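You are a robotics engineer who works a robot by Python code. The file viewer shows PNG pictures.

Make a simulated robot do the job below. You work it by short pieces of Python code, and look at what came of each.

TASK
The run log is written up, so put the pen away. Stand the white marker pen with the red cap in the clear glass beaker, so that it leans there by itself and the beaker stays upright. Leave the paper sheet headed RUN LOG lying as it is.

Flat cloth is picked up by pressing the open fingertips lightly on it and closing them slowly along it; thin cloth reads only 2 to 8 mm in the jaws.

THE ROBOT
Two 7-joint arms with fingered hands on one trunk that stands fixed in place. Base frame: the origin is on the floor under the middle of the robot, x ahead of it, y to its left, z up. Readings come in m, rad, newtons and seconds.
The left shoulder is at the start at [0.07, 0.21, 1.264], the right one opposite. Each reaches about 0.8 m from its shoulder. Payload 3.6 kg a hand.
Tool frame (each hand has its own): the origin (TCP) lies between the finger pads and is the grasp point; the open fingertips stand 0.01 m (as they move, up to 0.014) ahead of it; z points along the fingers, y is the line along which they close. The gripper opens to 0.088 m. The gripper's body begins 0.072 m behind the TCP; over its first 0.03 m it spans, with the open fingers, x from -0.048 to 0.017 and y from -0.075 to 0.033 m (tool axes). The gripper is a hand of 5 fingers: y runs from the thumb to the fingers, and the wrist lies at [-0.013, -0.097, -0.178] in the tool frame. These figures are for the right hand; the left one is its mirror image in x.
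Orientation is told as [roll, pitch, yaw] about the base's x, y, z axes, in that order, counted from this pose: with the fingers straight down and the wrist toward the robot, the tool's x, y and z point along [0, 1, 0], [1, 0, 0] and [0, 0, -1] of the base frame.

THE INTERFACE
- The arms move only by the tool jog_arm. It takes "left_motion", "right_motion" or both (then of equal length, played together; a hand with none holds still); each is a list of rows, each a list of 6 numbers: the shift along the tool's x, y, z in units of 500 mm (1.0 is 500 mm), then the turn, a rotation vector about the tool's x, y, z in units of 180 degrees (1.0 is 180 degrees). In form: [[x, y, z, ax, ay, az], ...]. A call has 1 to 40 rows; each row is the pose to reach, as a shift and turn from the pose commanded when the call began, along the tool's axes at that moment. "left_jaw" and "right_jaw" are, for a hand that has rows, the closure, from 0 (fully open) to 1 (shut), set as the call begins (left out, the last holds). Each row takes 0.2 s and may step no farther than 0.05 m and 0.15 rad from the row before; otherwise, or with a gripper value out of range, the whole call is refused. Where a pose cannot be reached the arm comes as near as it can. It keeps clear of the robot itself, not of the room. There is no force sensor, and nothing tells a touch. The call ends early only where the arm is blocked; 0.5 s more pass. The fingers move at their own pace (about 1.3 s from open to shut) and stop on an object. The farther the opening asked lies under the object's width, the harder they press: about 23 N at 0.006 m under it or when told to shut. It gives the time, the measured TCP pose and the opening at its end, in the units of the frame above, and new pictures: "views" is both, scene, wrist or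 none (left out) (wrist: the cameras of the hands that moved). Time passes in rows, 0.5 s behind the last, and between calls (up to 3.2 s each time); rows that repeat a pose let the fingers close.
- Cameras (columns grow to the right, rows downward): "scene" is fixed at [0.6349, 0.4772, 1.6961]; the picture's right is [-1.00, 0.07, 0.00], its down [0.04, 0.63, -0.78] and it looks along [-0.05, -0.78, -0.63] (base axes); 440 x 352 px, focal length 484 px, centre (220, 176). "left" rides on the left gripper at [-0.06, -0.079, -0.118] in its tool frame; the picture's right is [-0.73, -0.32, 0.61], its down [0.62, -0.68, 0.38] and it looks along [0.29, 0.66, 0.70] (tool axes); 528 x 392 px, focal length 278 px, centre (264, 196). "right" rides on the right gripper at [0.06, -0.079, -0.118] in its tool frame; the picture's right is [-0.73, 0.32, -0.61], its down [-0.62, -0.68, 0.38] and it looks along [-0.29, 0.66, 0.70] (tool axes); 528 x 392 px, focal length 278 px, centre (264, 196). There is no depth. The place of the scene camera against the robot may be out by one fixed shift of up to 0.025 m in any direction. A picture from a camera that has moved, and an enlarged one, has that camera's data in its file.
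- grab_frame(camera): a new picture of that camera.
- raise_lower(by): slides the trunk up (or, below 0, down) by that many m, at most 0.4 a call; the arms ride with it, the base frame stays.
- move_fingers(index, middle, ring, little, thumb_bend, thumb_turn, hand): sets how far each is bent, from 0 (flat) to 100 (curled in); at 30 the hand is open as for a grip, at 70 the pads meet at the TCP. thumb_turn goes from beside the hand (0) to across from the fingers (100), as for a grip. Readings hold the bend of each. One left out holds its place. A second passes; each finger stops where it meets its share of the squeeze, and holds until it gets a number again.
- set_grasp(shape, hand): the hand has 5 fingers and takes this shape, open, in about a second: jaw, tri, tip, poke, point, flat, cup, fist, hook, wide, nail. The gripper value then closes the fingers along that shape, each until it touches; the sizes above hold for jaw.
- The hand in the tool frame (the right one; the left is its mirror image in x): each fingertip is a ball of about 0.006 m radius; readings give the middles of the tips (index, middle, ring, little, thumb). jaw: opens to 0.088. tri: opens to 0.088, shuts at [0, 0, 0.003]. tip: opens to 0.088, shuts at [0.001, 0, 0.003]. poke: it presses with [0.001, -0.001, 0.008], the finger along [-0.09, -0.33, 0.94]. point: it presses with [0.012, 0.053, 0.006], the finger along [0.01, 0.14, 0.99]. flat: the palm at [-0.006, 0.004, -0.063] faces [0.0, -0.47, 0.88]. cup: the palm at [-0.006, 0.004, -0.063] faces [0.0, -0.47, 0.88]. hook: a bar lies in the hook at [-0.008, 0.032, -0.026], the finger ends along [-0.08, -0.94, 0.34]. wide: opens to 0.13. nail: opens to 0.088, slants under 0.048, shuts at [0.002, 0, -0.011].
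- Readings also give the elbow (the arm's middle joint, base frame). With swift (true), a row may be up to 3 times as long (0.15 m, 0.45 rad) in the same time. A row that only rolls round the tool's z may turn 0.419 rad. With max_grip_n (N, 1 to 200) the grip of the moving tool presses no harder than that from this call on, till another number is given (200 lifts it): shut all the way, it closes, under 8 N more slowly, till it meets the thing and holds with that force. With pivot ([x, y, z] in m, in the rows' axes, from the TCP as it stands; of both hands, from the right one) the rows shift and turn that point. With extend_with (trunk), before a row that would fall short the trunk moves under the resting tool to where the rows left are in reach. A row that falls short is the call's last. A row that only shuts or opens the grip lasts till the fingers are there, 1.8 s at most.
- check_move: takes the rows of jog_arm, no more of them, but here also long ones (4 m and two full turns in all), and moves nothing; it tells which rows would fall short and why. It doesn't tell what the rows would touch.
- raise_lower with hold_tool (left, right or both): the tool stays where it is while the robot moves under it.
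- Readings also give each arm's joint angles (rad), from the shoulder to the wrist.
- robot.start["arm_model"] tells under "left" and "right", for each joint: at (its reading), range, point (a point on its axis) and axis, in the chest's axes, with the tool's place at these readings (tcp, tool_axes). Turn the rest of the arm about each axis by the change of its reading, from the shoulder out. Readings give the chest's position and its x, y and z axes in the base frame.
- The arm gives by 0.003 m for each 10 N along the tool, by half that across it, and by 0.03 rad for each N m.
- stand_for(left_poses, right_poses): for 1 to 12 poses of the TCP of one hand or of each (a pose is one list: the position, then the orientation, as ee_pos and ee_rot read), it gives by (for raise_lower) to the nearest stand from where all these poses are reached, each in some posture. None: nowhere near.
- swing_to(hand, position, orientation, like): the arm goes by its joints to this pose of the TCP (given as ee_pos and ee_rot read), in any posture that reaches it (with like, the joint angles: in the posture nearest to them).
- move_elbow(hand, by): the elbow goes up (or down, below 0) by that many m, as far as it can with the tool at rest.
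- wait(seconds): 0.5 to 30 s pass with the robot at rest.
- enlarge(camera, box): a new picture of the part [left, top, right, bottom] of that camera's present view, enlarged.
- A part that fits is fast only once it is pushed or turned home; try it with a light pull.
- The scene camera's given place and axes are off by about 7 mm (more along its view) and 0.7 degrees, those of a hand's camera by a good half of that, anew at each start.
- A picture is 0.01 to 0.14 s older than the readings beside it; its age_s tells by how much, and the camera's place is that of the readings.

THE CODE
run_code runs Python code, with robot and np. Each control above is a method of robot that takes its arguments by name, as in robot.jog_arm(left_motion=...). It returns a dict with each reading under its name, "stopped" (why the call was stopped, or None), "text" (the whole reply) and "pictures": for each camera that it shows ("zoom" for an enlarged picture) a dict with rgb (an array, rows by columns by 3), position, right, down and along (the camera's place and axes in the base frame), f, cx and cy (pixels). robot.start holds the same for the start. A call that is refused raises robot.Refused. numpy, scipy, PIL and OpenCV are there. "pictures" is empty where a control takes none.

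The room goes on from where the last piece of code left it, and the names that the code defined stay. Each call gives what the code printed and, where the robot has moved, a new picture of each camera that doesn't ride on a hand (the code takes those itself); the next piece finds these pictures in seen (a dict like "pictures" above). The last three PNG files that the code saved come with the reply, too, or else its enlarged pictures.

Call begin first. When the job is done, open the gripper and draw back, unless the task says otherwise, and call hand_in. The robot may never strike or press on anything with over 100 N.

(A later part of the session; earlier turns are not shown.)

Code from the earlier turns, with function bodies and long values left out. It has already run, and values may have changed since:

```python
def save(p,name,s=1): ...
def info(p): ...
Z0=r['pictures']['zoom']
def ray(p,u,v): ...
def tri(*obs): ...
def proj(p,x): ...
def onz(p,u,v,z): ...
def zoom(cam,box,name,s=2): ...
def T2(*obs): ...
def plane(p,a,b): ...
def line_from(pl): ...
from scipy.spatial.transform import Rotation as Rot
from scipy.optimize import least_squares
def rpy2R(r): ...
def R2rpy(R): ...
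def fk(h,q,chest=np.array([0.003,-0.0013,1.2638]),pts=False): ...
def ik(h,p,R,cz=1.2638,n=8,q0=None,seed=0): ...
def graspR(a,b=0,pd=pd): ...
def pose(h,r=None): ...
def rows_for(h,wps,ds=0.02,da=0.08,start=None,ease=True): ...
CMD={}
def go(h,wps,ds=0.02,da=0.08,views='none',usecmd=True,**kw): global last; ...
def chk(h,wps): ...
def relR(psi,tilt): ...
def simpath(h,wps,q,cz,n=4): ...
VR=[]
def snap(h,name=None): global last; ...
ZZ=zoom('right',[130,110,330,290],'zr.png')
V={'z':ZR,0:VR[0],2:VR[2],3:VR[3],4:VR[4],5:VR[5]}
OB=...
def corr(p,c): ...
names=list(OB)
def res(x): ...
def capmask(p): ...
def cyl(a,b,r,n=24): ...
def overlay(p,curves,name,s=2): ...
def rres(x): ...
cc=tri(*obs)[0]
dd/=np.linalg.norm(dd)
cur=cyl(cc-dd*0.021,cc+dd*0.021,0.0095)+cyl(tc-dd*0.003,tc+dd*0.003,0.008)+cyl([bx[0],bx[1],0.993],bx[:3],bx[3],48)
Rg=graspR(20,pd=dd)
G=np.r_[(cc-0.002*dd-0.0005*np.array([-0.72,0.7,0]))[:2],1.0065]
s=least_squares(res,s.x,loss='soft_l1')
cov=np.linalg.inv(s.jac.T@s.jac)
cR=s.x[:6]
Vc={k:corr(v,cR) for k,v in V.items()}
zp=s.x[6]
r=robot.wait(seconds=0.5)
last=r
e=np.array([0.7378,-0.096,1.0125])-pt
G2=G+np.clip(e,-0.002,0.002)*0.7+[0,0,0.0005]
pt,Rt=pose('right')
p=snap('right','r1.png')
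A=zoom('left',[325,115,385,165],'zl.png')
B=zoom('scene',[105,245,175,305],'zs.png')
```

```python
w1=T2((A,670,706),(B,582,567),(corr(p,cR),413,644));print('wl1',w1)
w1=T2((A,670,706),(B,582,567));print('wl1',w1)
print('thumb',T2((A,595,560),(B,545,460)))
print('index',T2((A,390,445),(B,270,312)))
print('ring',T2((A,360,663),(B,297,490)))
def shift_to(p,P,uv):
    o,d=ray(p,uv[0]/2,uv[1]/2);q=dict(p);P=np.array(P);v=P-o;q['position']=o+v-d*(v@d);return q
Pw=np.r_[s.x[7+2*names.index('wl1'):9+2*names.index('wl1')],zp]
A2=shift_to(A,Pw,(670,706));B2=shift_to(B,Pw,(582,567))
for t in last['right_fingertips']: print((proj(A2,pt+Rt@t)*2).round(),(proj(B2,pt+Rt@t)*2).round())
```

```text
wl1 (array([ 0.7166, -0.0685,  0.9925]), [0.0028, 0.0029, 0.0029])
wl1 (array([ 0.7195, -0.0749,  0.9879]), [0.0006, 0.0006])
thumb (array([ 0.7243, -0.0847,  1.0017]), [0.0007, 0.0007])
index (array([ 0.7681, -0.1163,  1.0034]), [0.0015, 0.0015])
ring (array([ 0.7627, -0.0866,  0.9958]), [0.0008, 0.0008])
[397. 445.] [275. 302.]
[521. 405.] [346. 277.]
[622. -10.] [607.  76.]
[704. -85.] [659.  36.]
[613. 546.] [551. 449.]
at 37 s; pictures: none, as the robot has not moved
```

```python
G3=G2+[0,0,-0.0017]-0.002*dd+0.0007*np.array([-0.72,0.7,0])
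go('right',[(G3,Rg)],ds=0.002)
r=robot.jog_arm(right_motion=[[0]*6]*4,right_jaw=0.68,max_grip_n=10);print(r['right_gripper_width'])
r=robot.jog_arm(right_motion=[[0]*6]*6,right_jaw=0.9,max_grip_n=10);last=r
print(r['right_gripper_width'],r['right_bend'],r['right_fingertips'],r['right_ee_pos'])
p=snap('right','r1.png')
A=zoom('left',[325,115,385,165],'zl.png')
B=zoom('scene',[80,235,185,335],'zs.png')
```

```text
right stopped None p [ 0.7371 -0.0972  1.0061] err [ 0.001  -0.0008  0.0004] [-0.004 -0.    -0.002] w 0.0387 q [1.709, 0.185, -2.037, 0.951, 1.213, -1.016, 1.88] elb [0.3762, -0.2409, 1.2358] cz 1.2091
0.0272
0.0151 [63.0, 63.0, 100.0, 100.0, 63.0, 100.0] [[0.007, 0.013, 0.0044], [-0.0075, 0.014, 0.0031], [-0.0212, -0.0048, -0.0539], [-0.0301, -0.0068, -0.0584], [-0.0001, -0.0146, 0.002]] [0.7368, -0.0971, 1.0065]
zl.png (392, 528, 3) 2183.5 -449.4 635.0
zs.png (352, 440, 3) 1702.1 528.0 -207.7
at 41 s; pictures: scene, r1.png, zl.png, zs.png
```

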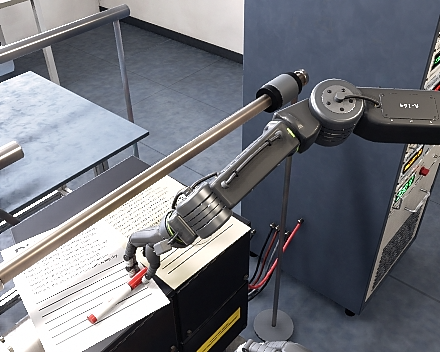

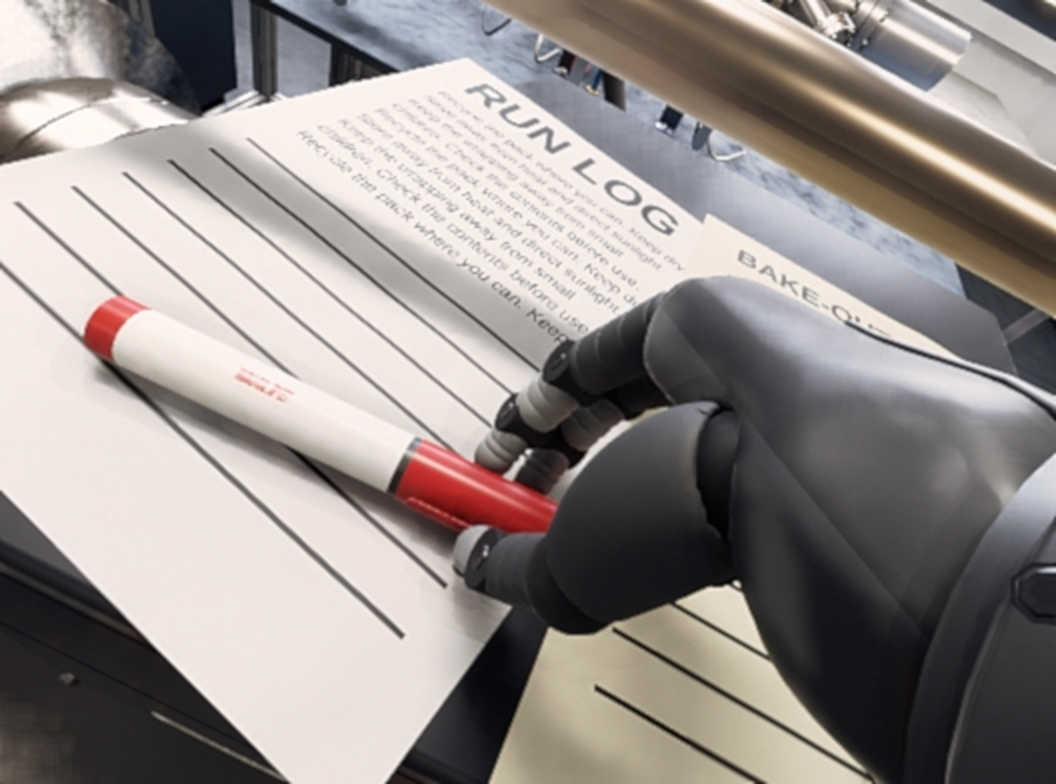

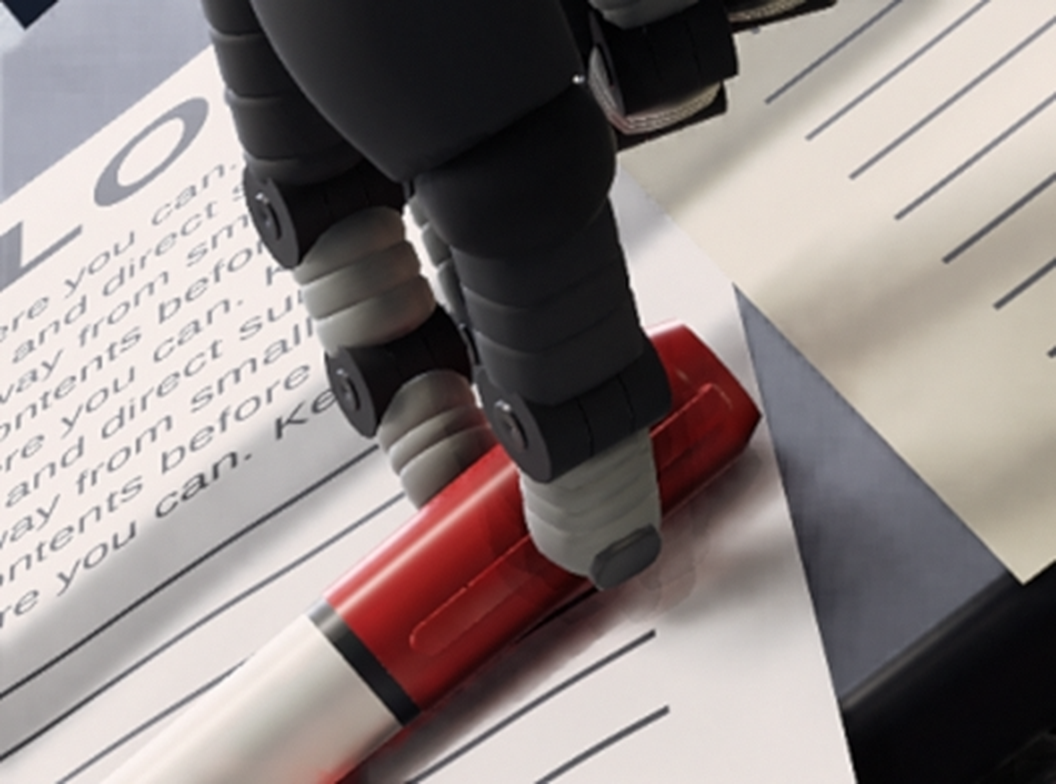

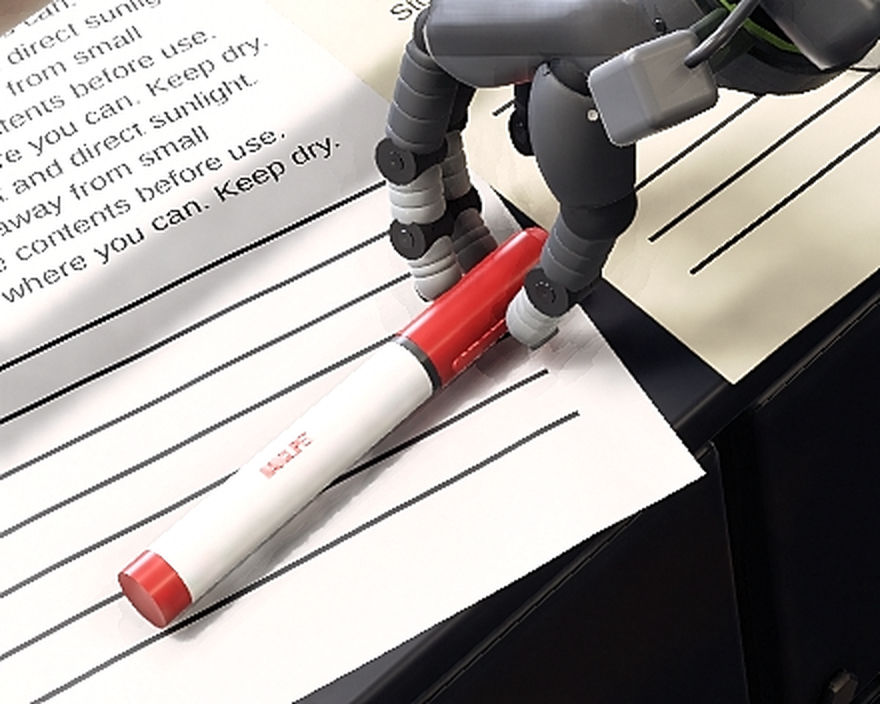

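```python
go('right',[(G3+[0,0,0.012],Rg)],ds=0.003)
go('right',[(G3+[0,0,0.05],Rg)],ds=0.008)
print(last['right_fingertips'])
p=snap('right','r1.png');PH=p;PHpose=pose('right')
A=zoom('left',[270,70,410,200],'zl.png')
B=zoom('scene',[0,132,275,352],'zs.png')
```

```text
right stopped None p [ 0.7358 -0.0967  1.0181] err [-0.0003 -0.0003  0.0004] [-0.004 -0.    -0.002] w 0.0157 q [1.728, 0.192, -2.023, 0.963, 1.22, -1.033, 1.868] elb [0.3763, -0.243, 1.2452] cz 1.2091
right stopped None p [ 0.7367 -0.097   1.056 ] err [ 0.0006 -0.0006  0.0003] [-0.004 -0.    -0.002] w 0.0156 q [1.778, 0.197, -1.977, 0.96, 1.251, -1.091, 1.81] elb [0.3732, -0.2434, 1.2597] cz 1.2091
[[0.0069, 0.0121, 0.0027], [-0.0075, 0.014, 0.0031], [-0.021, -0.0032, -0.0554], [-0.0311, -0.0037, -0.0589], [-0.0001, -0.0146, 0.002]]
zl.png (392, 528, 3) 839.8 34.8 379.9
zs.png (352, 440, 3) 773.7 352.0 70.4
at 45 s; pictures: scene, r1.png, zl.png, zs.png
```

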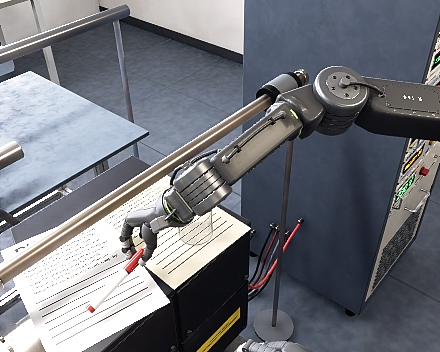

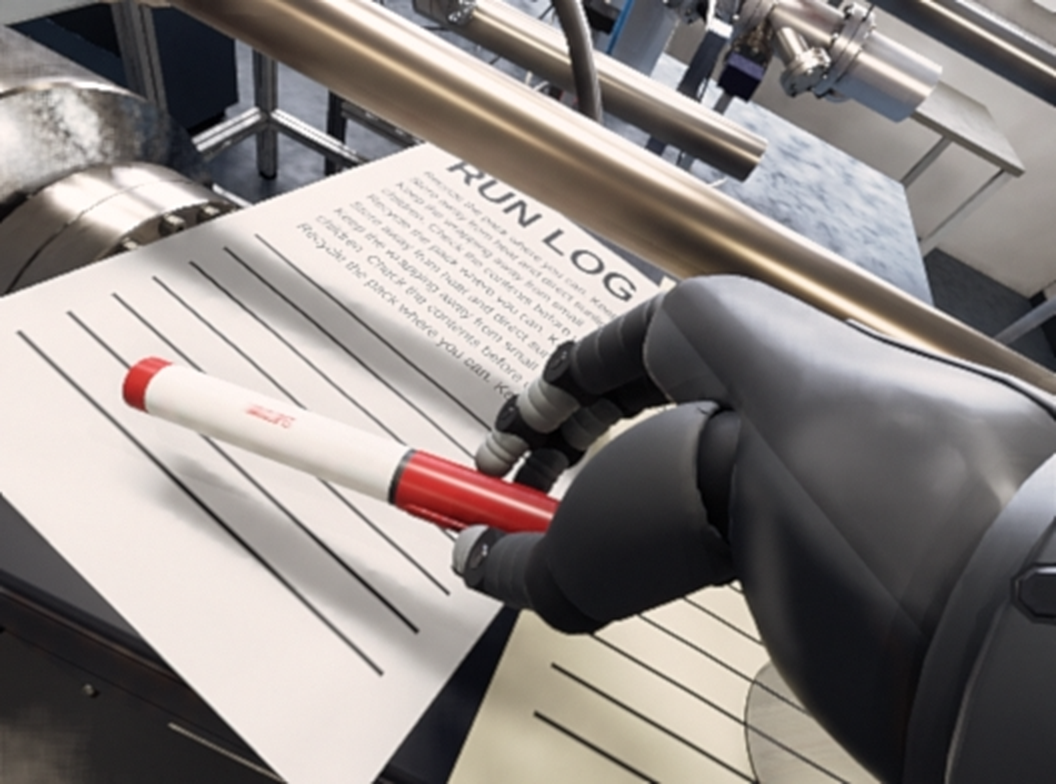

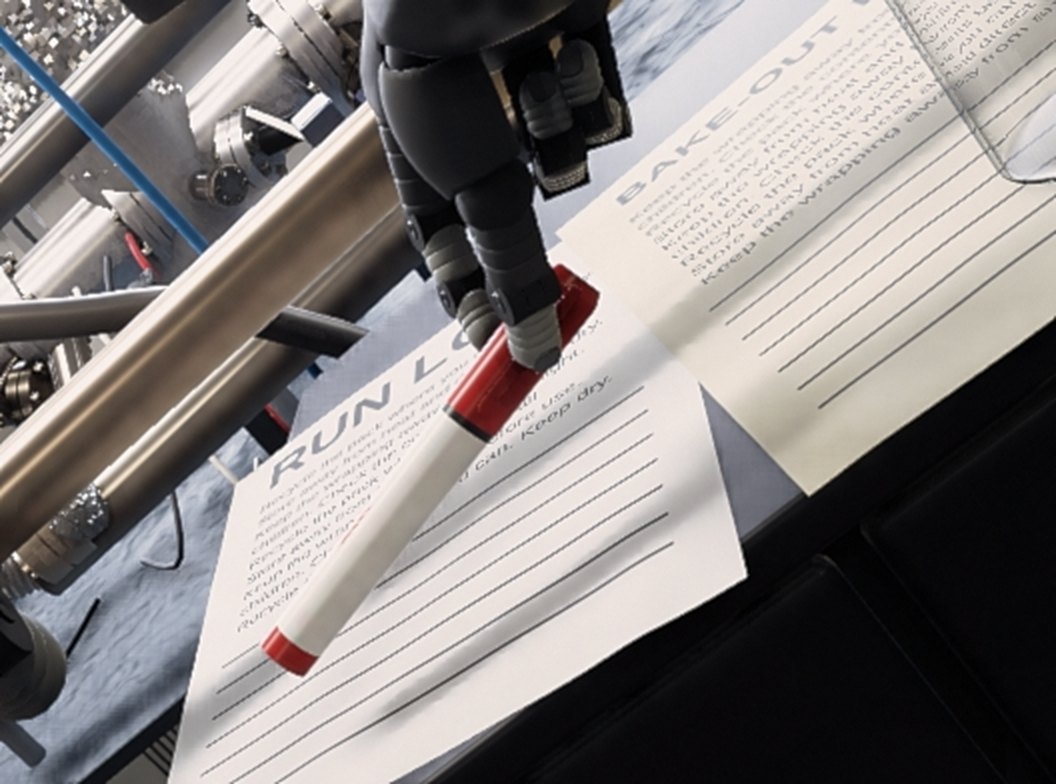

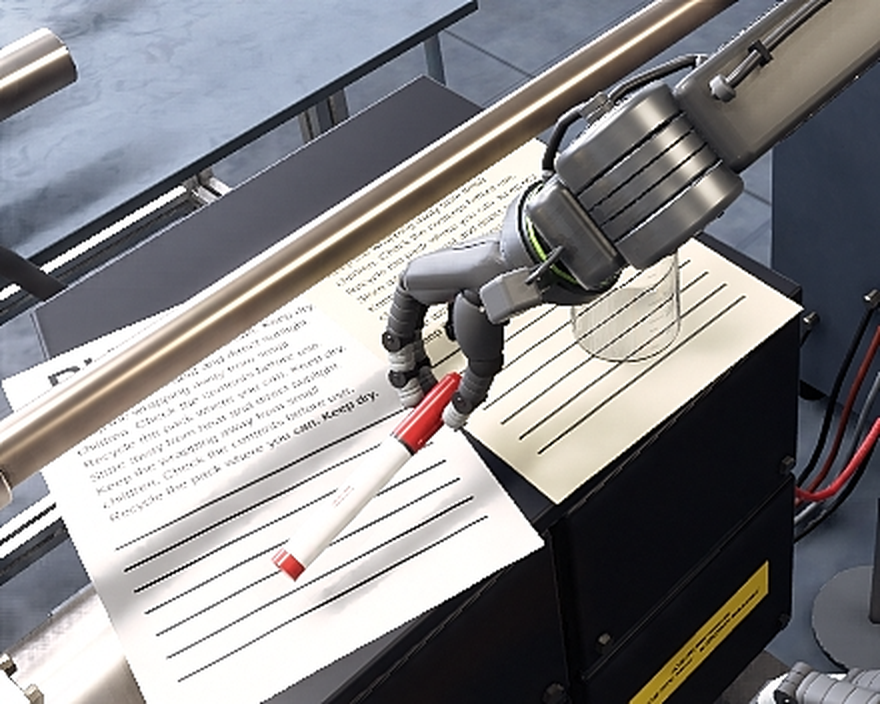

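```python
Pc=corr(PH,cR)
a0=T2((A,672,543),(B,487,517))[0]
off=onz(Pc,382/2,674/2,zp)-a0;print('wl1 now',onz(Pc,382/2,674/2,zp),'was',Pw.round(4),'wl1f now',onz(Pc,19/2,332/2,zp),'yl1',onz(Pc,535/2,713/2,zp),dict(zip(names,s.x[7:].reshape(-1,2).round(4).tolist())))
print('scene: corner',onz(Z0,270,273,0.988),onz(B,543/2,545/2,0.988),' far corner',onz(Z0,7.5,183,0.988),onz(B,1/2,380/2,0.988))
print('off',off)
Aoff=dict(A);Aoff['position']=A['position']+off;Boff=dict(B);Boff['position']=B['position']+off
tail=T2((Aoff,288,657),(Boff,287,568),(Pc,140,383));ring=T2((Aoff,470,423),(Boff,405,445),(Pc,402,477));print(tail,ring)
pt,Rt=PHpose
tl=Rt.T@(tail[0]-pt);rl=Rt.T@(ring[0]-pt);dl=(tl-rl)/np.linalg.norm(tl-rl);print(tl,rl,dl,np.degrees(np.arctan2(dl[2],dl[0])))
def redc(p):
    l,st,ce=capmask(p);return [(ce[i].round(1).tolist(),int(st[i,4])) for i in range(1,len(ce)) if st[i,4]>100]
print(redc(PH));robot.wait(seconds=3);p=snap('right');print(redc(p))
```

```text
wl1 now [ 0.7156 -0.0653  0.9933] was [ 0.716  -0.0658  0.9933] wl1f now [0.8675 0.0239 0.9933] yl1 [ 0.6871 -0.108   0.9933] {'wc': [0.6843, -0.0429], 'wc2': [0.8691, 0.0557], 'yc': [0.6765, -0.0705], 'wl1': [0.716, -0.0658], 'wl1f': [0.8711, 0.0171], 'wl5f': [0.9023, -0.0406], 'yl1': [0.6869, -0.1086], 'yl1b': [0.5562, -0.2258]}
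scene: corner [ 0.6896 -0.0519  0.988 ] [ 0.6879 -0.0525  0.988 ]  far corner [ 1.0154 -0.2083  0.988 ] [ 1.0207 -0.197   0.988 ]
off [-0.0036  0.0089  0.005 ]
(array([ 0.8141, -0.0142,  1.0254]), [0.0007, 0.0002, 0.0006]) (array([ 0.756 , -0.0756,  1.0451]), [0.0008, 0.0003, 0.0005])
[ 0.0962286  -0.00239214  0.06721082] [ 0.02339452 -0.00113191  0.02001688] [ 0.8391346  -0.01451941  0.54372999] 32.941831884487954
[([70.2, 188.8], 277), ([234.8, 247.9], 1974)]
[([78.6, 199.4], 233), ([234.7, 248.6], 1922)]
at 49 s; pictures: scene
```

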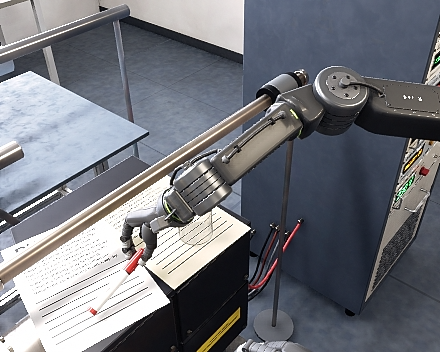

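```python
Rv=relR(-45,48)
wps=[(G3+[-0.01,0,0.135],Rg),(np.array([0.685,-0.14,1.235]),Rv)]
rv=Rot.from_matrix(Rg.T@Rv).as_rotvec()
nrod=np.array([0.726,-0.688,0])
for be in(38,55):
  print([ (lambda P:(round(float(0.71-P@nrod),3),round(float(P[2]),3)))(wps[0][0]+(wps[1][0]-wps[0][0])*t+Rg@Rot.from_rotvec(rv*t).as_matrix()@(0.12*np.array([np.cos(np.radians(be)),0,np.sin(np.radians(be))]))) for t in np.linspace(0,1,6)])
rows=rows_for('right',wps,ds=0.025,da=0.11,start=CMD['right']);c=robot.check_move(right_motion=rows)['text'];print(len(rows),c[:200])
if 'every row is in reach' in c:
    go('right',wps,ds=0.025,da=0.11,max_grip_n=13)
    print(last['right_fingertips'])
    PH=snap('right','r1.png');PHpose=pose('right')
    A=robot.grab_frame(camera='left')['pictures']['left'];save(A,'l.png',2)
    B=zoom('scene',[90,80,290,260],'zs.png')
```

```text
[(0.115, 1.104), (0.136, 1.1), (0.148, 1.097), (0.151, 1.097), (0.142, 1.102), (0.125, 1.115)]
[(0.115, 1.072), (0.126, 1.073), (0.128, 1.076), (0.122, 1.084), (0.109, 1.098), (0.089, 1.118)]
22 every row is in reach
right fingertips at the last pose, as now bent (base frame): [[0.692, -0.131, 1.227], [0.7, -0.136, 1.238], [0.664, -0.124, 1.288], [0.665, -0.127, 1.298], [0.676, -0.153, 1.233]
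right stopped None p [ 0.686  -0.1422  1.2366] err [ 0.001  -0.0022  0.0016] [ 0.001 -0.004  0.002] w 0.0085 q [2.217, 0.449, -2.063, 1.436, 1.258, -0.899, 0.103] elb [0.3101, -0.32, 1.3683] cz 1.2064
[[0.0071, 0.0095, 0.0029], [-0.0074, 0.0115, 0.0031], [-0.0208, -0.0063, -0.0459], [-0.0304, -0.0062, -0.0516], [0.0, -0.0107, 0.0034]]
zs.png (352, 440, 3) 945.6 278.7 187.7
at 54 s; pictures: scene, r1.png, l.png, zs.png
```

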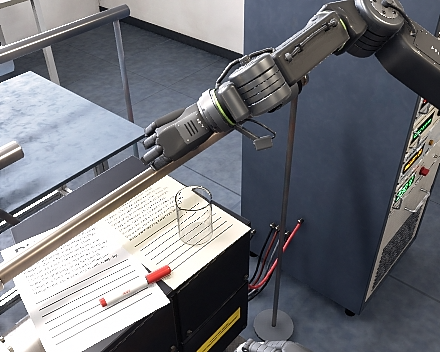

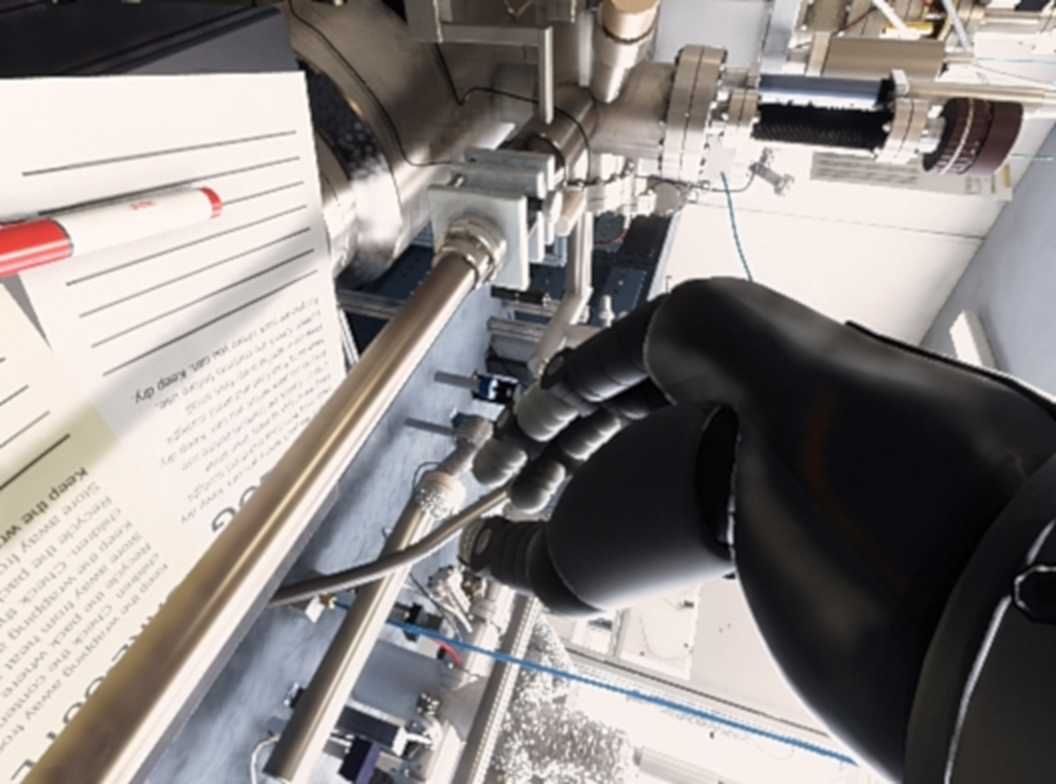

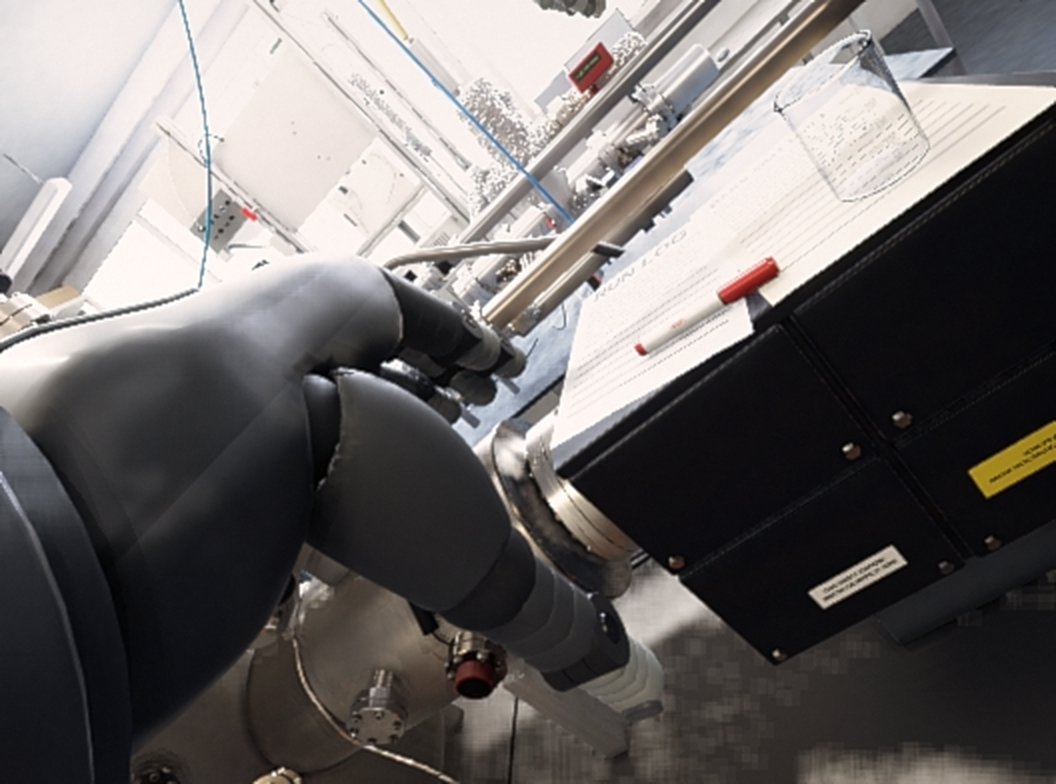

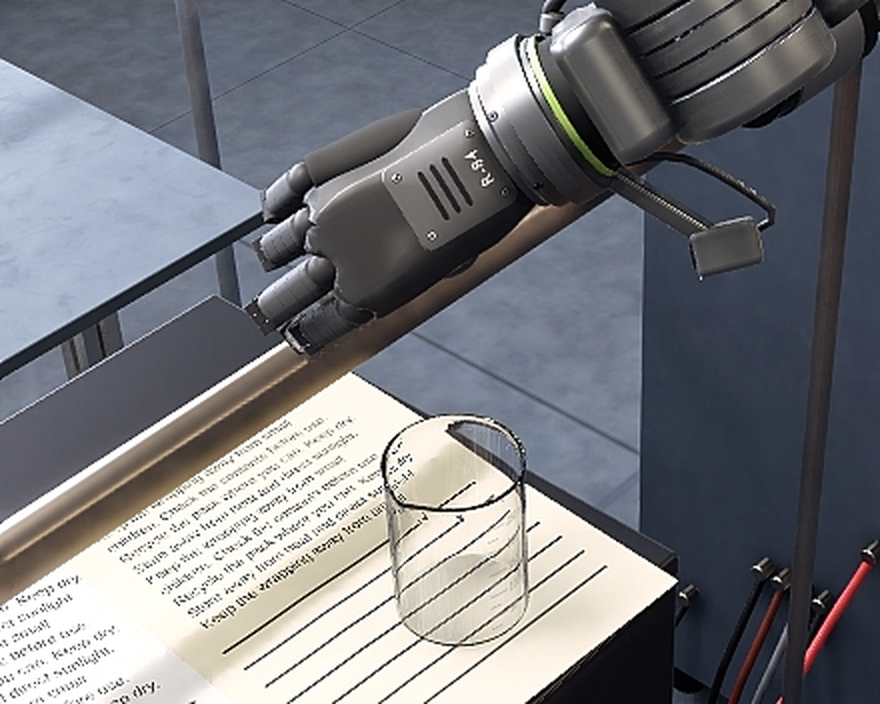

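```python
go('right',[(np.array([0.68,-0.09,1.17]),rpy2R([0,0,-0.2]))],ds=0.02,da=0.1,right_jaw=0.55)
Q1=snap('right','r1.png')
go('right',[(np.array([0.70,-0.075,1.09]),graspR(10))],ds=0.02,da=0.1)
Q2=snap('right','r2.png')
B=zoom('scene',[85,235,190,330],'zs.png')
```

```text
right stopped None p [ 0.6798 -0.0907  1.1698] err [-0.0002 -0.0007 -0.0002] [-0.003 -0.004  0.001] w 0.0377 q [2.044, 0.262, -1.965, 1.096, 1.538, -1.199, 1.049] elb [0.3438, -0.2671, 1.3357] cz 1.2069
right stopped None p [ 0.6999 -0.076   1.0903] err [-0.0001 -0.001   0.0003] [-0.    -0.002 -0.   ] w 0.0377 q [1.911, 0.105, -2.07, 0.976, 1.442, -1.267, 1.74] elb [0.3637, -0.2164, 1.3009] cz 1.2082
zs.png (352, 440, 3) 1791.7 525.7 -218.6
at 60 s; pictures: scene, r1.png, r2.png, zs.png
```

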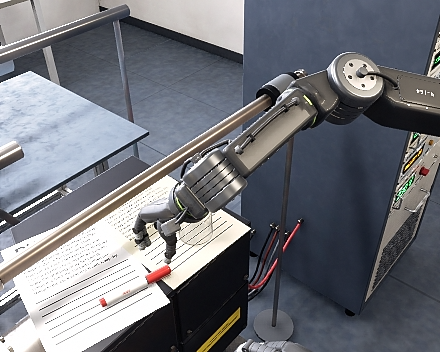

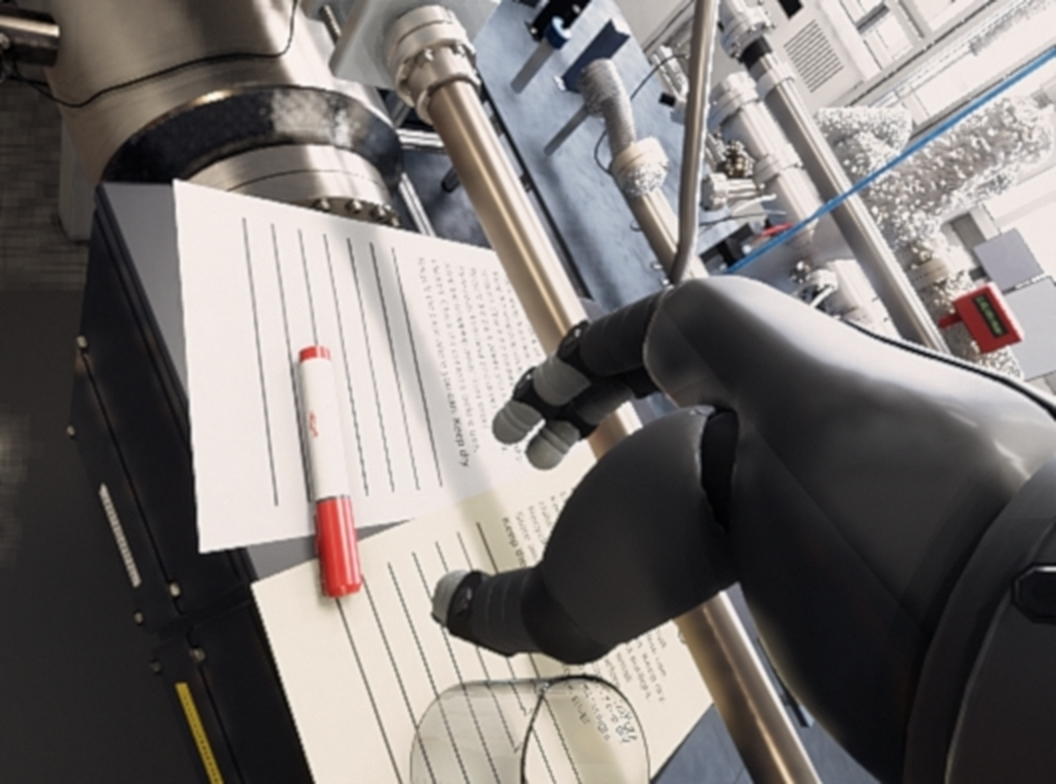

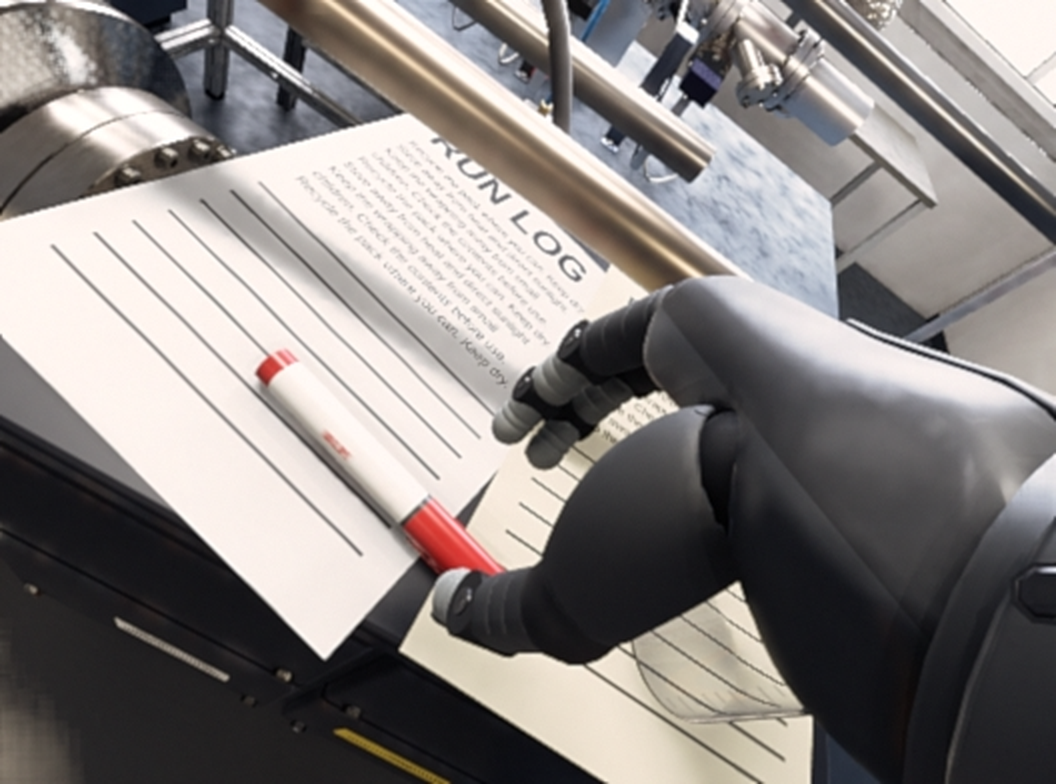

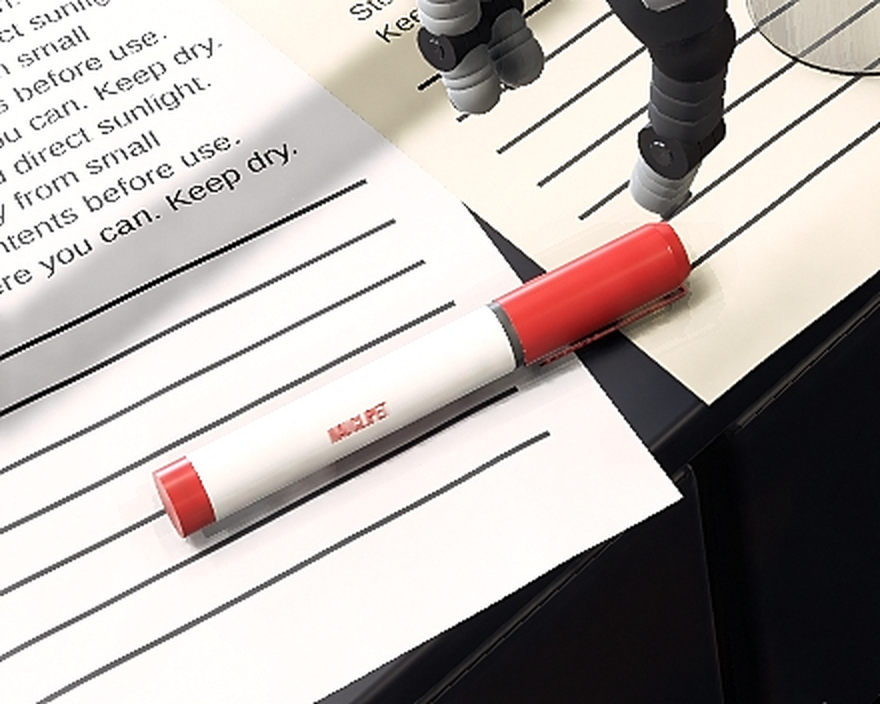

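```python
q1=corr(Q1,cR);q2=corr(Q2,cR);za=zp+0.009
ring=(onz(q1,333/2,502/2,za)+onz(q2,417/2,513/2,za))/2
print('ring',onz(q1,333/2,502/2,za),onz(q2,417/2,513/2,za))
print('tail',onz(q1,315/2,362/2,za),onz(q2,283/2,375/2,za))
print('capend',onz(q1,342/2,590/2,za))
print('wl1',onz(q1,277/2,506/2,zp),onz(q2,362/2,555/2,zp),'wl1f',onz(q1,244/2,218/2,zp),onz(q2,52/2,245/2,zp),'yc',onz(q1,250/2,583/2,zp),onz(q2,400/2,650/2,zp))
Bs=shift_to(B,[0.7156,-0.0653,zp],(549,433))
print('scene ring',onz(Bs,505/2,337/2,za),'tail',onz(Bs,178/2,502/2,za),'cap',onz(Bs,675/2,252/2,za))
rg=onz(Bs,505/2,337/2,za);tl=onz(Bs,178/2,502/2,za);ce=onz(Bs,675/2,252/2,za)
d2=(tl-ce)/np.linalg.norm(tl-ce);print(d2,np.linalg.norm(tl-ce),np.linalg.norm(rg-ce))
for sft in(-0.02,0.012):
  for a in(0,5):
    P=rg+d2*sft;R=graspR(a,pd=d2);print(sft,a,P.round(3),ik('right',P,R,cz=1.208,n=1,q0=last['right_joint angles']),ik('right',P,R,cz=1.14,n=1,q0=last['right_joint angles']));chk('right',[(P+[0,0,0.04],R),(P,R)])
```

```text
ring [ 0.725  -0.0884  1.0023] [ 0.7257 -0.0883  1.0023]
tail [ 0.7954 -0.0485  1.0023] [ 0.7959 -0.0485  1.0023]
capend [ 0.6857 -0.1093  1.0023]
wl1 [ 0.7151 -0.0652  0.9933] [ 0.7163 -0.065   0.9933] wl1f [0.8666 0.024  0.9933] [0.868  0.0243 0.9933] yc [ 0.6771 -0.0692  0.9933] [ 0.6779 -0.0702  0.9933]
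scene ring [ 0.7264 -0.0877  1.0023] tail [ 0.7997 -0.0444  1.0023] cap [ 0.6856 -0.1116  1.0023]
[0.8616623  0.50748209 0.        ] 0.13241846547970565 0.04728477556254238
-0.02 0 [ 0.709 -0.098  1.002] [] []
4 right hand would fall short: row 3, 4 (row 3: joint 6 at its end (1 is at the shoulder); short by 0.006 m and 0.035 rad; no clear posture reaches the last pose from here; it does with the tool turned by [0.262, -0.454, 0.0] rad about the base axes; with extend_with the robot looks for a place from which the rows are in reach)
right fingertips at the last pose, as now bent (base frame): [[0.728, -0.117, 0.999], [0.716, -0.125, 0.999], [0.688, -0.105, 1.048], [0.68, -0.109, 1.054], [0.696, -0.077, 0.999]]
-0.02 5 [ 0.709 -0.098  1.002] [(array([ 1.62, -0.1 , -2.03,  0.48,  1.35, -1.38,  1.72]), array([ 0.373, -0.153,  1.212]))] [(array([ 1.77, -0.13, -2.19,  0.47,  1.58, -1.41,  1.65]), array([ 0.369, -0.149,  1.185]))]
3 every row is in reach
right fingertips at the last pose, as now bent (base frame): [[0.728, -0.117, 1.0], [0.717, -0.125, 0.999], [0.685, -0.107, 1.046], [0.676, -0.112, 1.052], [0.696, -0.077, 0.999]]
0.012 0 [ 0.737 -0.082  1.002] [] []
4 right hand would fall short: row 2, 3, 4 (row 2: joint 6 at its end (1 is at the shoulder); short by 0.007 m and 0.035 rad; no clear posture reaches the last pose from here; it does with the tool turned by [0.262, -0.454, 0.0] rad about the base axes; with extend_with the robot looks for a place from which the rows are in reach)
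right fingertips at the last pose, as now bent (base frame): [[0.755, -0.101, 1.0], [0.744, -0.109, 1.0], [0.715, -0.089, 1.048], [0.708, -0.093, 1.054], [0.723, -0.061, 0.999]]
0.012 5 [ 0.737 -0.082  1.002] [] []
3 right hand would fall short: row 2, 3 (row 2: the arm is stretched; short by 0.019 m and 0.087 rad; no clear posture reaches the last pose from here; it does with the tool turned by [0.262, -0.454, 0.0] rad about the base axes; with extend_with the robot looks for a place from which the rows are in reach)
right fingertips at the last pose, as now bent (base frame): [[0.756, -0.101, 1.0], [0.744, -0.109, 0.999], [0.712, -0.091, 1.046], [0.704, -0.095, 1.052], [0.724, -0.061, 0.999]]
at 60 s; pictures: scene
```

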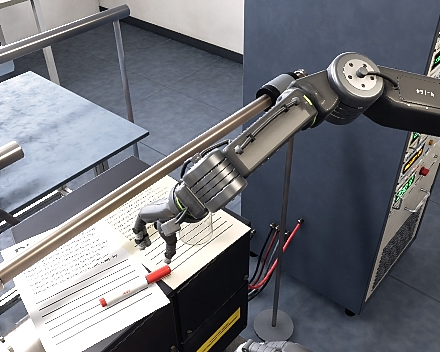

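```python
d2=np.array([0.8655,0.501,0]);d2/=np.linalg.norm(d2);n2=np.array([d2[1],-d2[0],0])
ce=np.array([0.6857,-0.1110,za])
Rg2=graspR(5,pd=d2);Gp=ce+d2*0.026;Gp[2]=1.0036;print(Gp)
BC=np.array([0.6334,-0.2079]);
HS=[((0.007,0.014,0.003),.007),((-0.007,0.014,0.003),.007),((0,-0.014,0.002),.007),((0.009,0.03,-0.015),.008),((0.011,0.036,-0.035),.009),((0.01,0.018,-0.07),.012),((0,-0.03,-0.018),.009),((0,-0.035,-0.06),.018),((-0.038,0.02,-0.03),.01),((-0.035,0.0,-0.07),.015),((-0.012,-0.04,-0.11),.035),((0.06,-0.079,-0.118),.025),((-0.013,-0.097,-0.178),.055)]
def clear(p,R,be=5,pen=True):
    S=[(p+R@np.array(c),r) for c,r in HS]
    dt=np.array([np.cos(np.radians(be)),0,np.sin(np.radians(be))])
    if pen:S+=[(p+R@(np.array([0,0,.003])+dt*t),.009) for t in(-0.02,0.03,0.06,0.1)]
    cb=min(np.hypot(max(np.linalg.norm(c[:2]-BC)-0.036,0),max(c[2]-1.087,0))-r for c,r in S)
    cr=min(np.hypot(0.71-c@nrod,c[2]-1.095)-0.019-r for c,r in S)
    return round(cb,3),round(cr,3),round(min(c[2]-r-zp for c,r in S),3)
Rr=relR(-35,65)
path=[(Gp,Rg2),(Gp+[0,0,0.03],Rg2),(np.array([0.70,-0.10,1.07]),Rg2@Rot.from_rotvec(0.25*Rot.from_matrix(Rg2.T@Rr).as_rotvec()).as_matrix()),(np.array([0.71,-0.115,1.15]),Rr),(np.array([0.70,-0.14,1.215]),Rr),(np.array([0.662,-0.228,1.215]),Rr)]
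for (pa,Ra),(pb,Rb) in zip(path,path[1:]):
    rv=Rot.from_matrix(Ra.T@Rb).as_rotvec()
    print([tuple(float(v) for v in clear(pa+(pb-pa)*t,Ra@Rot.from_rotvec(rv*t).as_matrix())) for t in(0,.25,.5,.75,1)])
chk('right',[(Gp+[0,0,0.03],Rg2)]+path+[(np.array([0.652,-0.221,1.106]),Rr)])
```

```text
[ 0.70820197 -0.09797459  1.0036    ]
[(0.042, 0.079, -0.002), (0.042, 0.076, 0.006), (0.042, 0.072, 0.013), (0.042, 0.069, 0.021), (0.042, 0.067, 0.028)]
[(0.042, 0.067, 0.028), (0.043, 0.068, 0.032), (0.044, 0.071, 0.036), (0.047, 0.076, 0.038), (0.053, 0.083, 0.04)]
[(0.053, 0.083, 0.04), (0.063, 0.087, 0.039), (0.07, 0.087, 0.038), (0.07, 0.091, 0.041), (0.075, 0.098, 0.052)]
[(0.075, 0.098, 0.052), (0.07, 0.099, 0.069), (0.064, 0.103, 0.085), (0.059, 0.106, 0.101), (0.059, 0.11, 0.117)]
[(0.059, 0.11, 0.117), (0.039, 0.103, 0.117), (0.026, 0.095, 0.117), (0.024, 0.087, 0.117), (0.024, 0.079, 0.117)]
27 every row is in reach
right fingertips at the last pose, as now bent (base frame): [[0.666, -0.202, 1.099], [0.672, -0.204, 1.111], [0.622, -0.208, 1.145], [0.62, -0.207, 1.155], [0.639, -0.245, 1.105]]
at 60 s; pictures: scene
```

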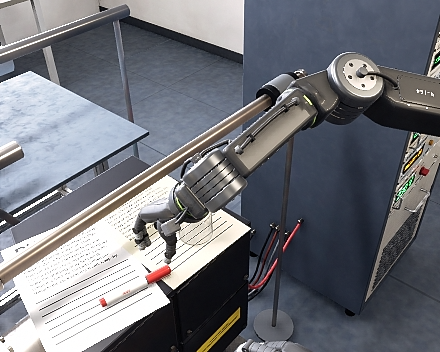

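```python
go('right',[(Gp+[0,0,0.04],Rg2)],ds=0.015)
go('right',[(Gp+[0,0,0.006],Rg2)],ds=0.007)
last=robot.wait(seconds=0.5);pt,Rt=pose('right');print(pt,(pt-Gp)@d2,(pt-Gp)@n2)
for t in last['right_fingertips']: print((pt+Rt@t).round(4))
p=snap('right','r1.png')
A=zoom('left',[340,105,405,160],'zl.png')
B=zoom('scene',[120,245,190,305],'zs.png')
```

```text
right stopped None p [ 0.709  -0.0994  1.0439] err [ 0.0008 -0.0014  0.0003] [-0.004 -0.002  0.002] w 0.0377 q [1.742, -0.065, -2.1, 0.585, 1.456, -1.412, 1.74] elb [0.3766, -0.1636, 1.2459] cz 1.2082
right stopped None p [ 0.7078 -0.0985  1.0092] err [-0.0004 -0.0005 -0.0004] [-0.006 -0.003  0.002] w 0.0377 q [1.651, -0.047, -2.007, 0.599, 1.318, -1.4, 1.782] elb [0.3767, -0.1705, 1.2255] cz 1.2128
[ 0.7078 -0.0985  1.0092] -0.0006111083417578734 0.00025333844169724863
[ 0.7259 -0.1168  1.0069]
[ 0.7148 -0.1242  1.0058]
[ 0.6831 -0.1052  1.0531]
[ 0.6745 -0.1103  1.0579]
[ 0.6948 -0.076   1.0057]
zl.png (392, 528, 3) 1985.0 -509.3 648.6
zs.png (352, 440, 3) 2836.9 601.3 -404.8
at 65 s; pictures: scene, r1.png, zl.png, zs.png
```

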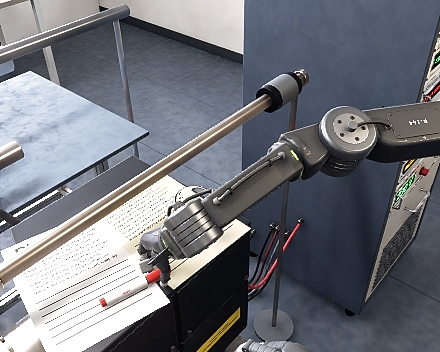

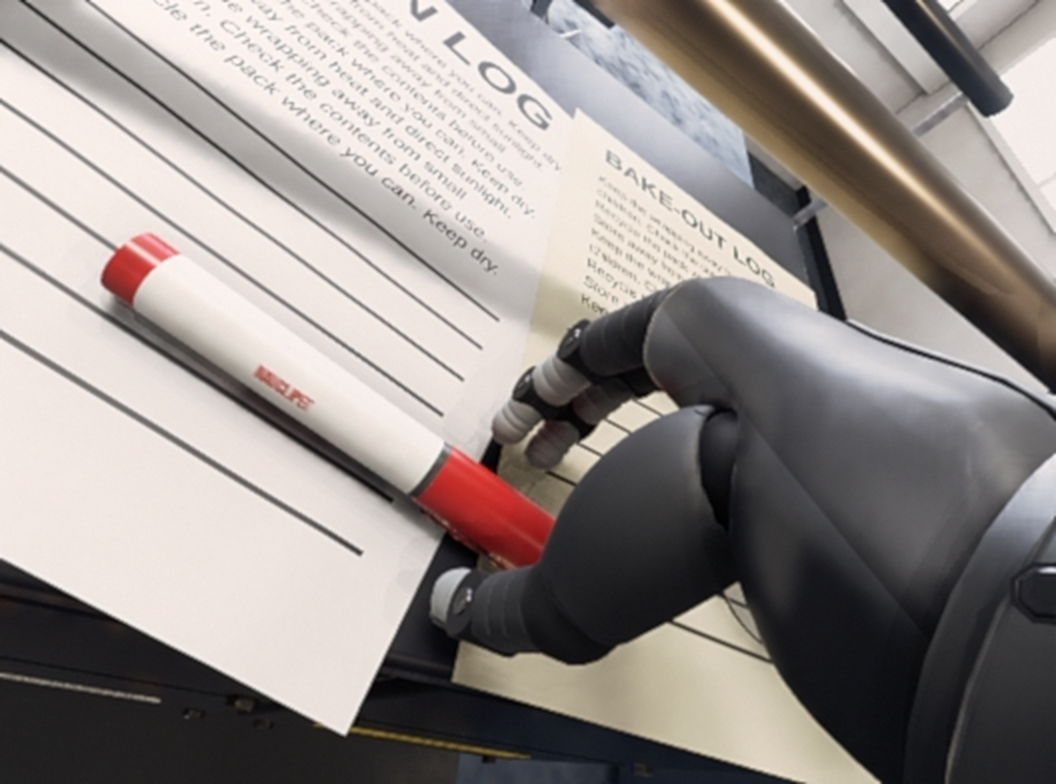

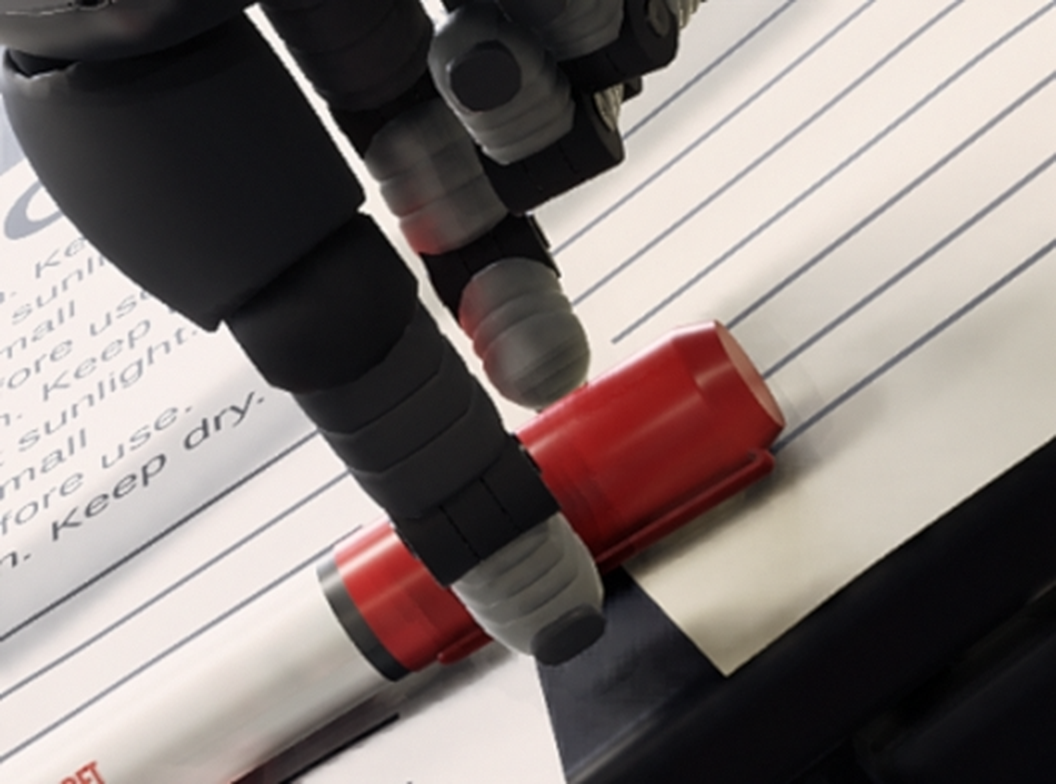

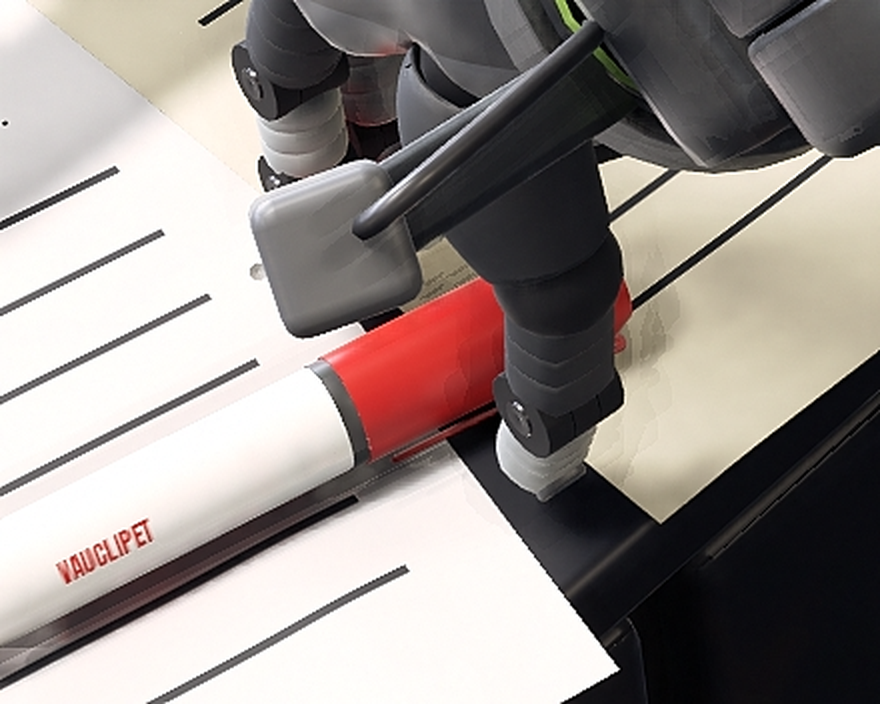

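```python
for nm,o in{'wl2':((398,716),(356,499)),'yc':((728,677),(661,522)),'thumb':((548,603),(541,452)),'ring':((368,620),(335,412)),'nail':((570,640),(563,487))}.items(): print(nm,T2((A,*o[0]),(B,*o[1])))
pc=corr(p,cR)
for nm,uv in{'ring':(431,471),'tail':(156,277)}.items():
    P=onz(pc,uv[0]/2,uv[1]/2,za);print(nm,P,(Rt.T@(P-pt)).round(4))
print('wl1',onz(pc,362/2,553/2,zp),'wc',onz(pc,346/2,736/2,zp),'yc',onz(pc,453/2,682/2,zp))
print('wl1 tri',T2((pc,362,553),(q2,362,555),(q1,277,506)),'wc',T2((pc,346,736),(q2,325,660),(q1,199,552)),'yc',T2((pc,453,682),(q2,400,650),(q1,250,583)))
```

```text
wl2 (array([ 0.7277, -0.0888,  0.9878]), [0.0009, 0.0009])
yc (array([ 0.6807, -0.0811,  0.9873]), [0.0005, 0.0005])
thumb (array([ 0.6983, -0.0865,  0.9992]), [0.0007, 0.0007])
ring (array([ 0.7308, -0.0988,  0.9961]), [0.0005, 0.0005])
nail (array([ 0.6949, -0.0817,  0.9968]), [0.0008, 0.0008])
ring [ 0.7262 -0.0896  1.0023] [0.0197 0.0015 0.0087]
tail [ 0.7974 -0.0499  1.0023] [0.1009 0.003  0.0157]
wl1 [ 0.7164 -0.0662  0.9933] wc [ 0.6836 -0.0445  0.9933] yc [ 0.6776 -0.0712  0.9933]
wl1 tri (array([ 0.7162, -0.0658,  0.9921]), [0.0008, 0.0006, 0.0008]) wc (array([ 0.6833, -0.0439,  0.9922]), [0.0009, 0.0004, 0.001]) yc (array([ 0.6775, -0.0698,  0.9944]), [0.0009, 0.0003, 0.001])
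at 65 s; pictures: none, as the robot has not moved
```

```python
Rg3=Rg2@Rot.from_rotvec([0,0,np.radians(1.2)]).as_matrix()
Gc=Gp+[0,0,0.0025]+n2*0.001
go('right',[(Gc,Rg3)],ds=0.002,right_jaw=0.66)
last=robot.wait(seconds=0.5);pt,Rt=pose('right');print(pt,(pt-Gp)@d2,(pt-Gp)@n2)
Gc=Gc+[0,0,1.0042-pt[2]]+n2*(0.0012-(pt-Gp)@n2)*0.7
go('right',[(Gc,Rg3)],ds=0.001)
last=robot.wait(seconds=0.5);pt,Rt=pose('right');print(pt,(pt-Gp)@d2,(pt-Gp)@n2)
for t in last['right_fingertips']: print(t,(pt+Rt@t).round(4))
p=snap('right','r1.png')
A=zoom('left',[340,105,405,160],'zl.png')
B=zoom('scene',[120,245,190,305],'zs.png')
```

```text
right stopped None p [ 0.7077 -0.1005  1.0073] err [-0.001  -0.0017  0.0012] [-0.006 -0.003  0.004] w 0.0286 q [1.639, -0.063, -2.005, 0.56, 1.318, -1.407, 1.78] elb [0.3754, -0.165, 1.2226] cz 1.2128
[ 0.7076 -0.1004  1.0072] -0.001736057017145355 0.0017975179901125024
right stopped None p [ 0.7075 -0.1     1.0037] err [-0.001  -0.0015  0.0006] [-0.006 -0.003  0.004] w 0.0311 q [1.634, -0.068, -2.005, 0.553, 1.316, -1.403, 1.78] elb [0.373, -0.1626, 1.2175] cz 1.2128
[ 0.7075 -0.1002  1.0037] -0.0017224076398839744 0.0015743281729156226
[0.0068, 0.0215, 0.0029] [ 0.7241 -0.1156  1.0015]
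[-0.0084, 0.021, 0.0032] [ 0.7107 -0.1225  0.9999]
[-0.0209, -0.0054, -0.0462] [ 0.6831 -0.1074  1.0479]
[-0.0297, -0.0071, -0.0514] [ 0.6742 -0.1103  1.0523]
[0.0006, -0.022, 0.0012] [ 0.6974 -0.0806  1.0024]
zl.png (392, 528, 3) 1985.0 -509.3 648.6
zs.png (352, 440, 3) 2836.9 601.3 -404.8
at 68 s; pictures: scene, r1.png, zl.png, zs.png
```

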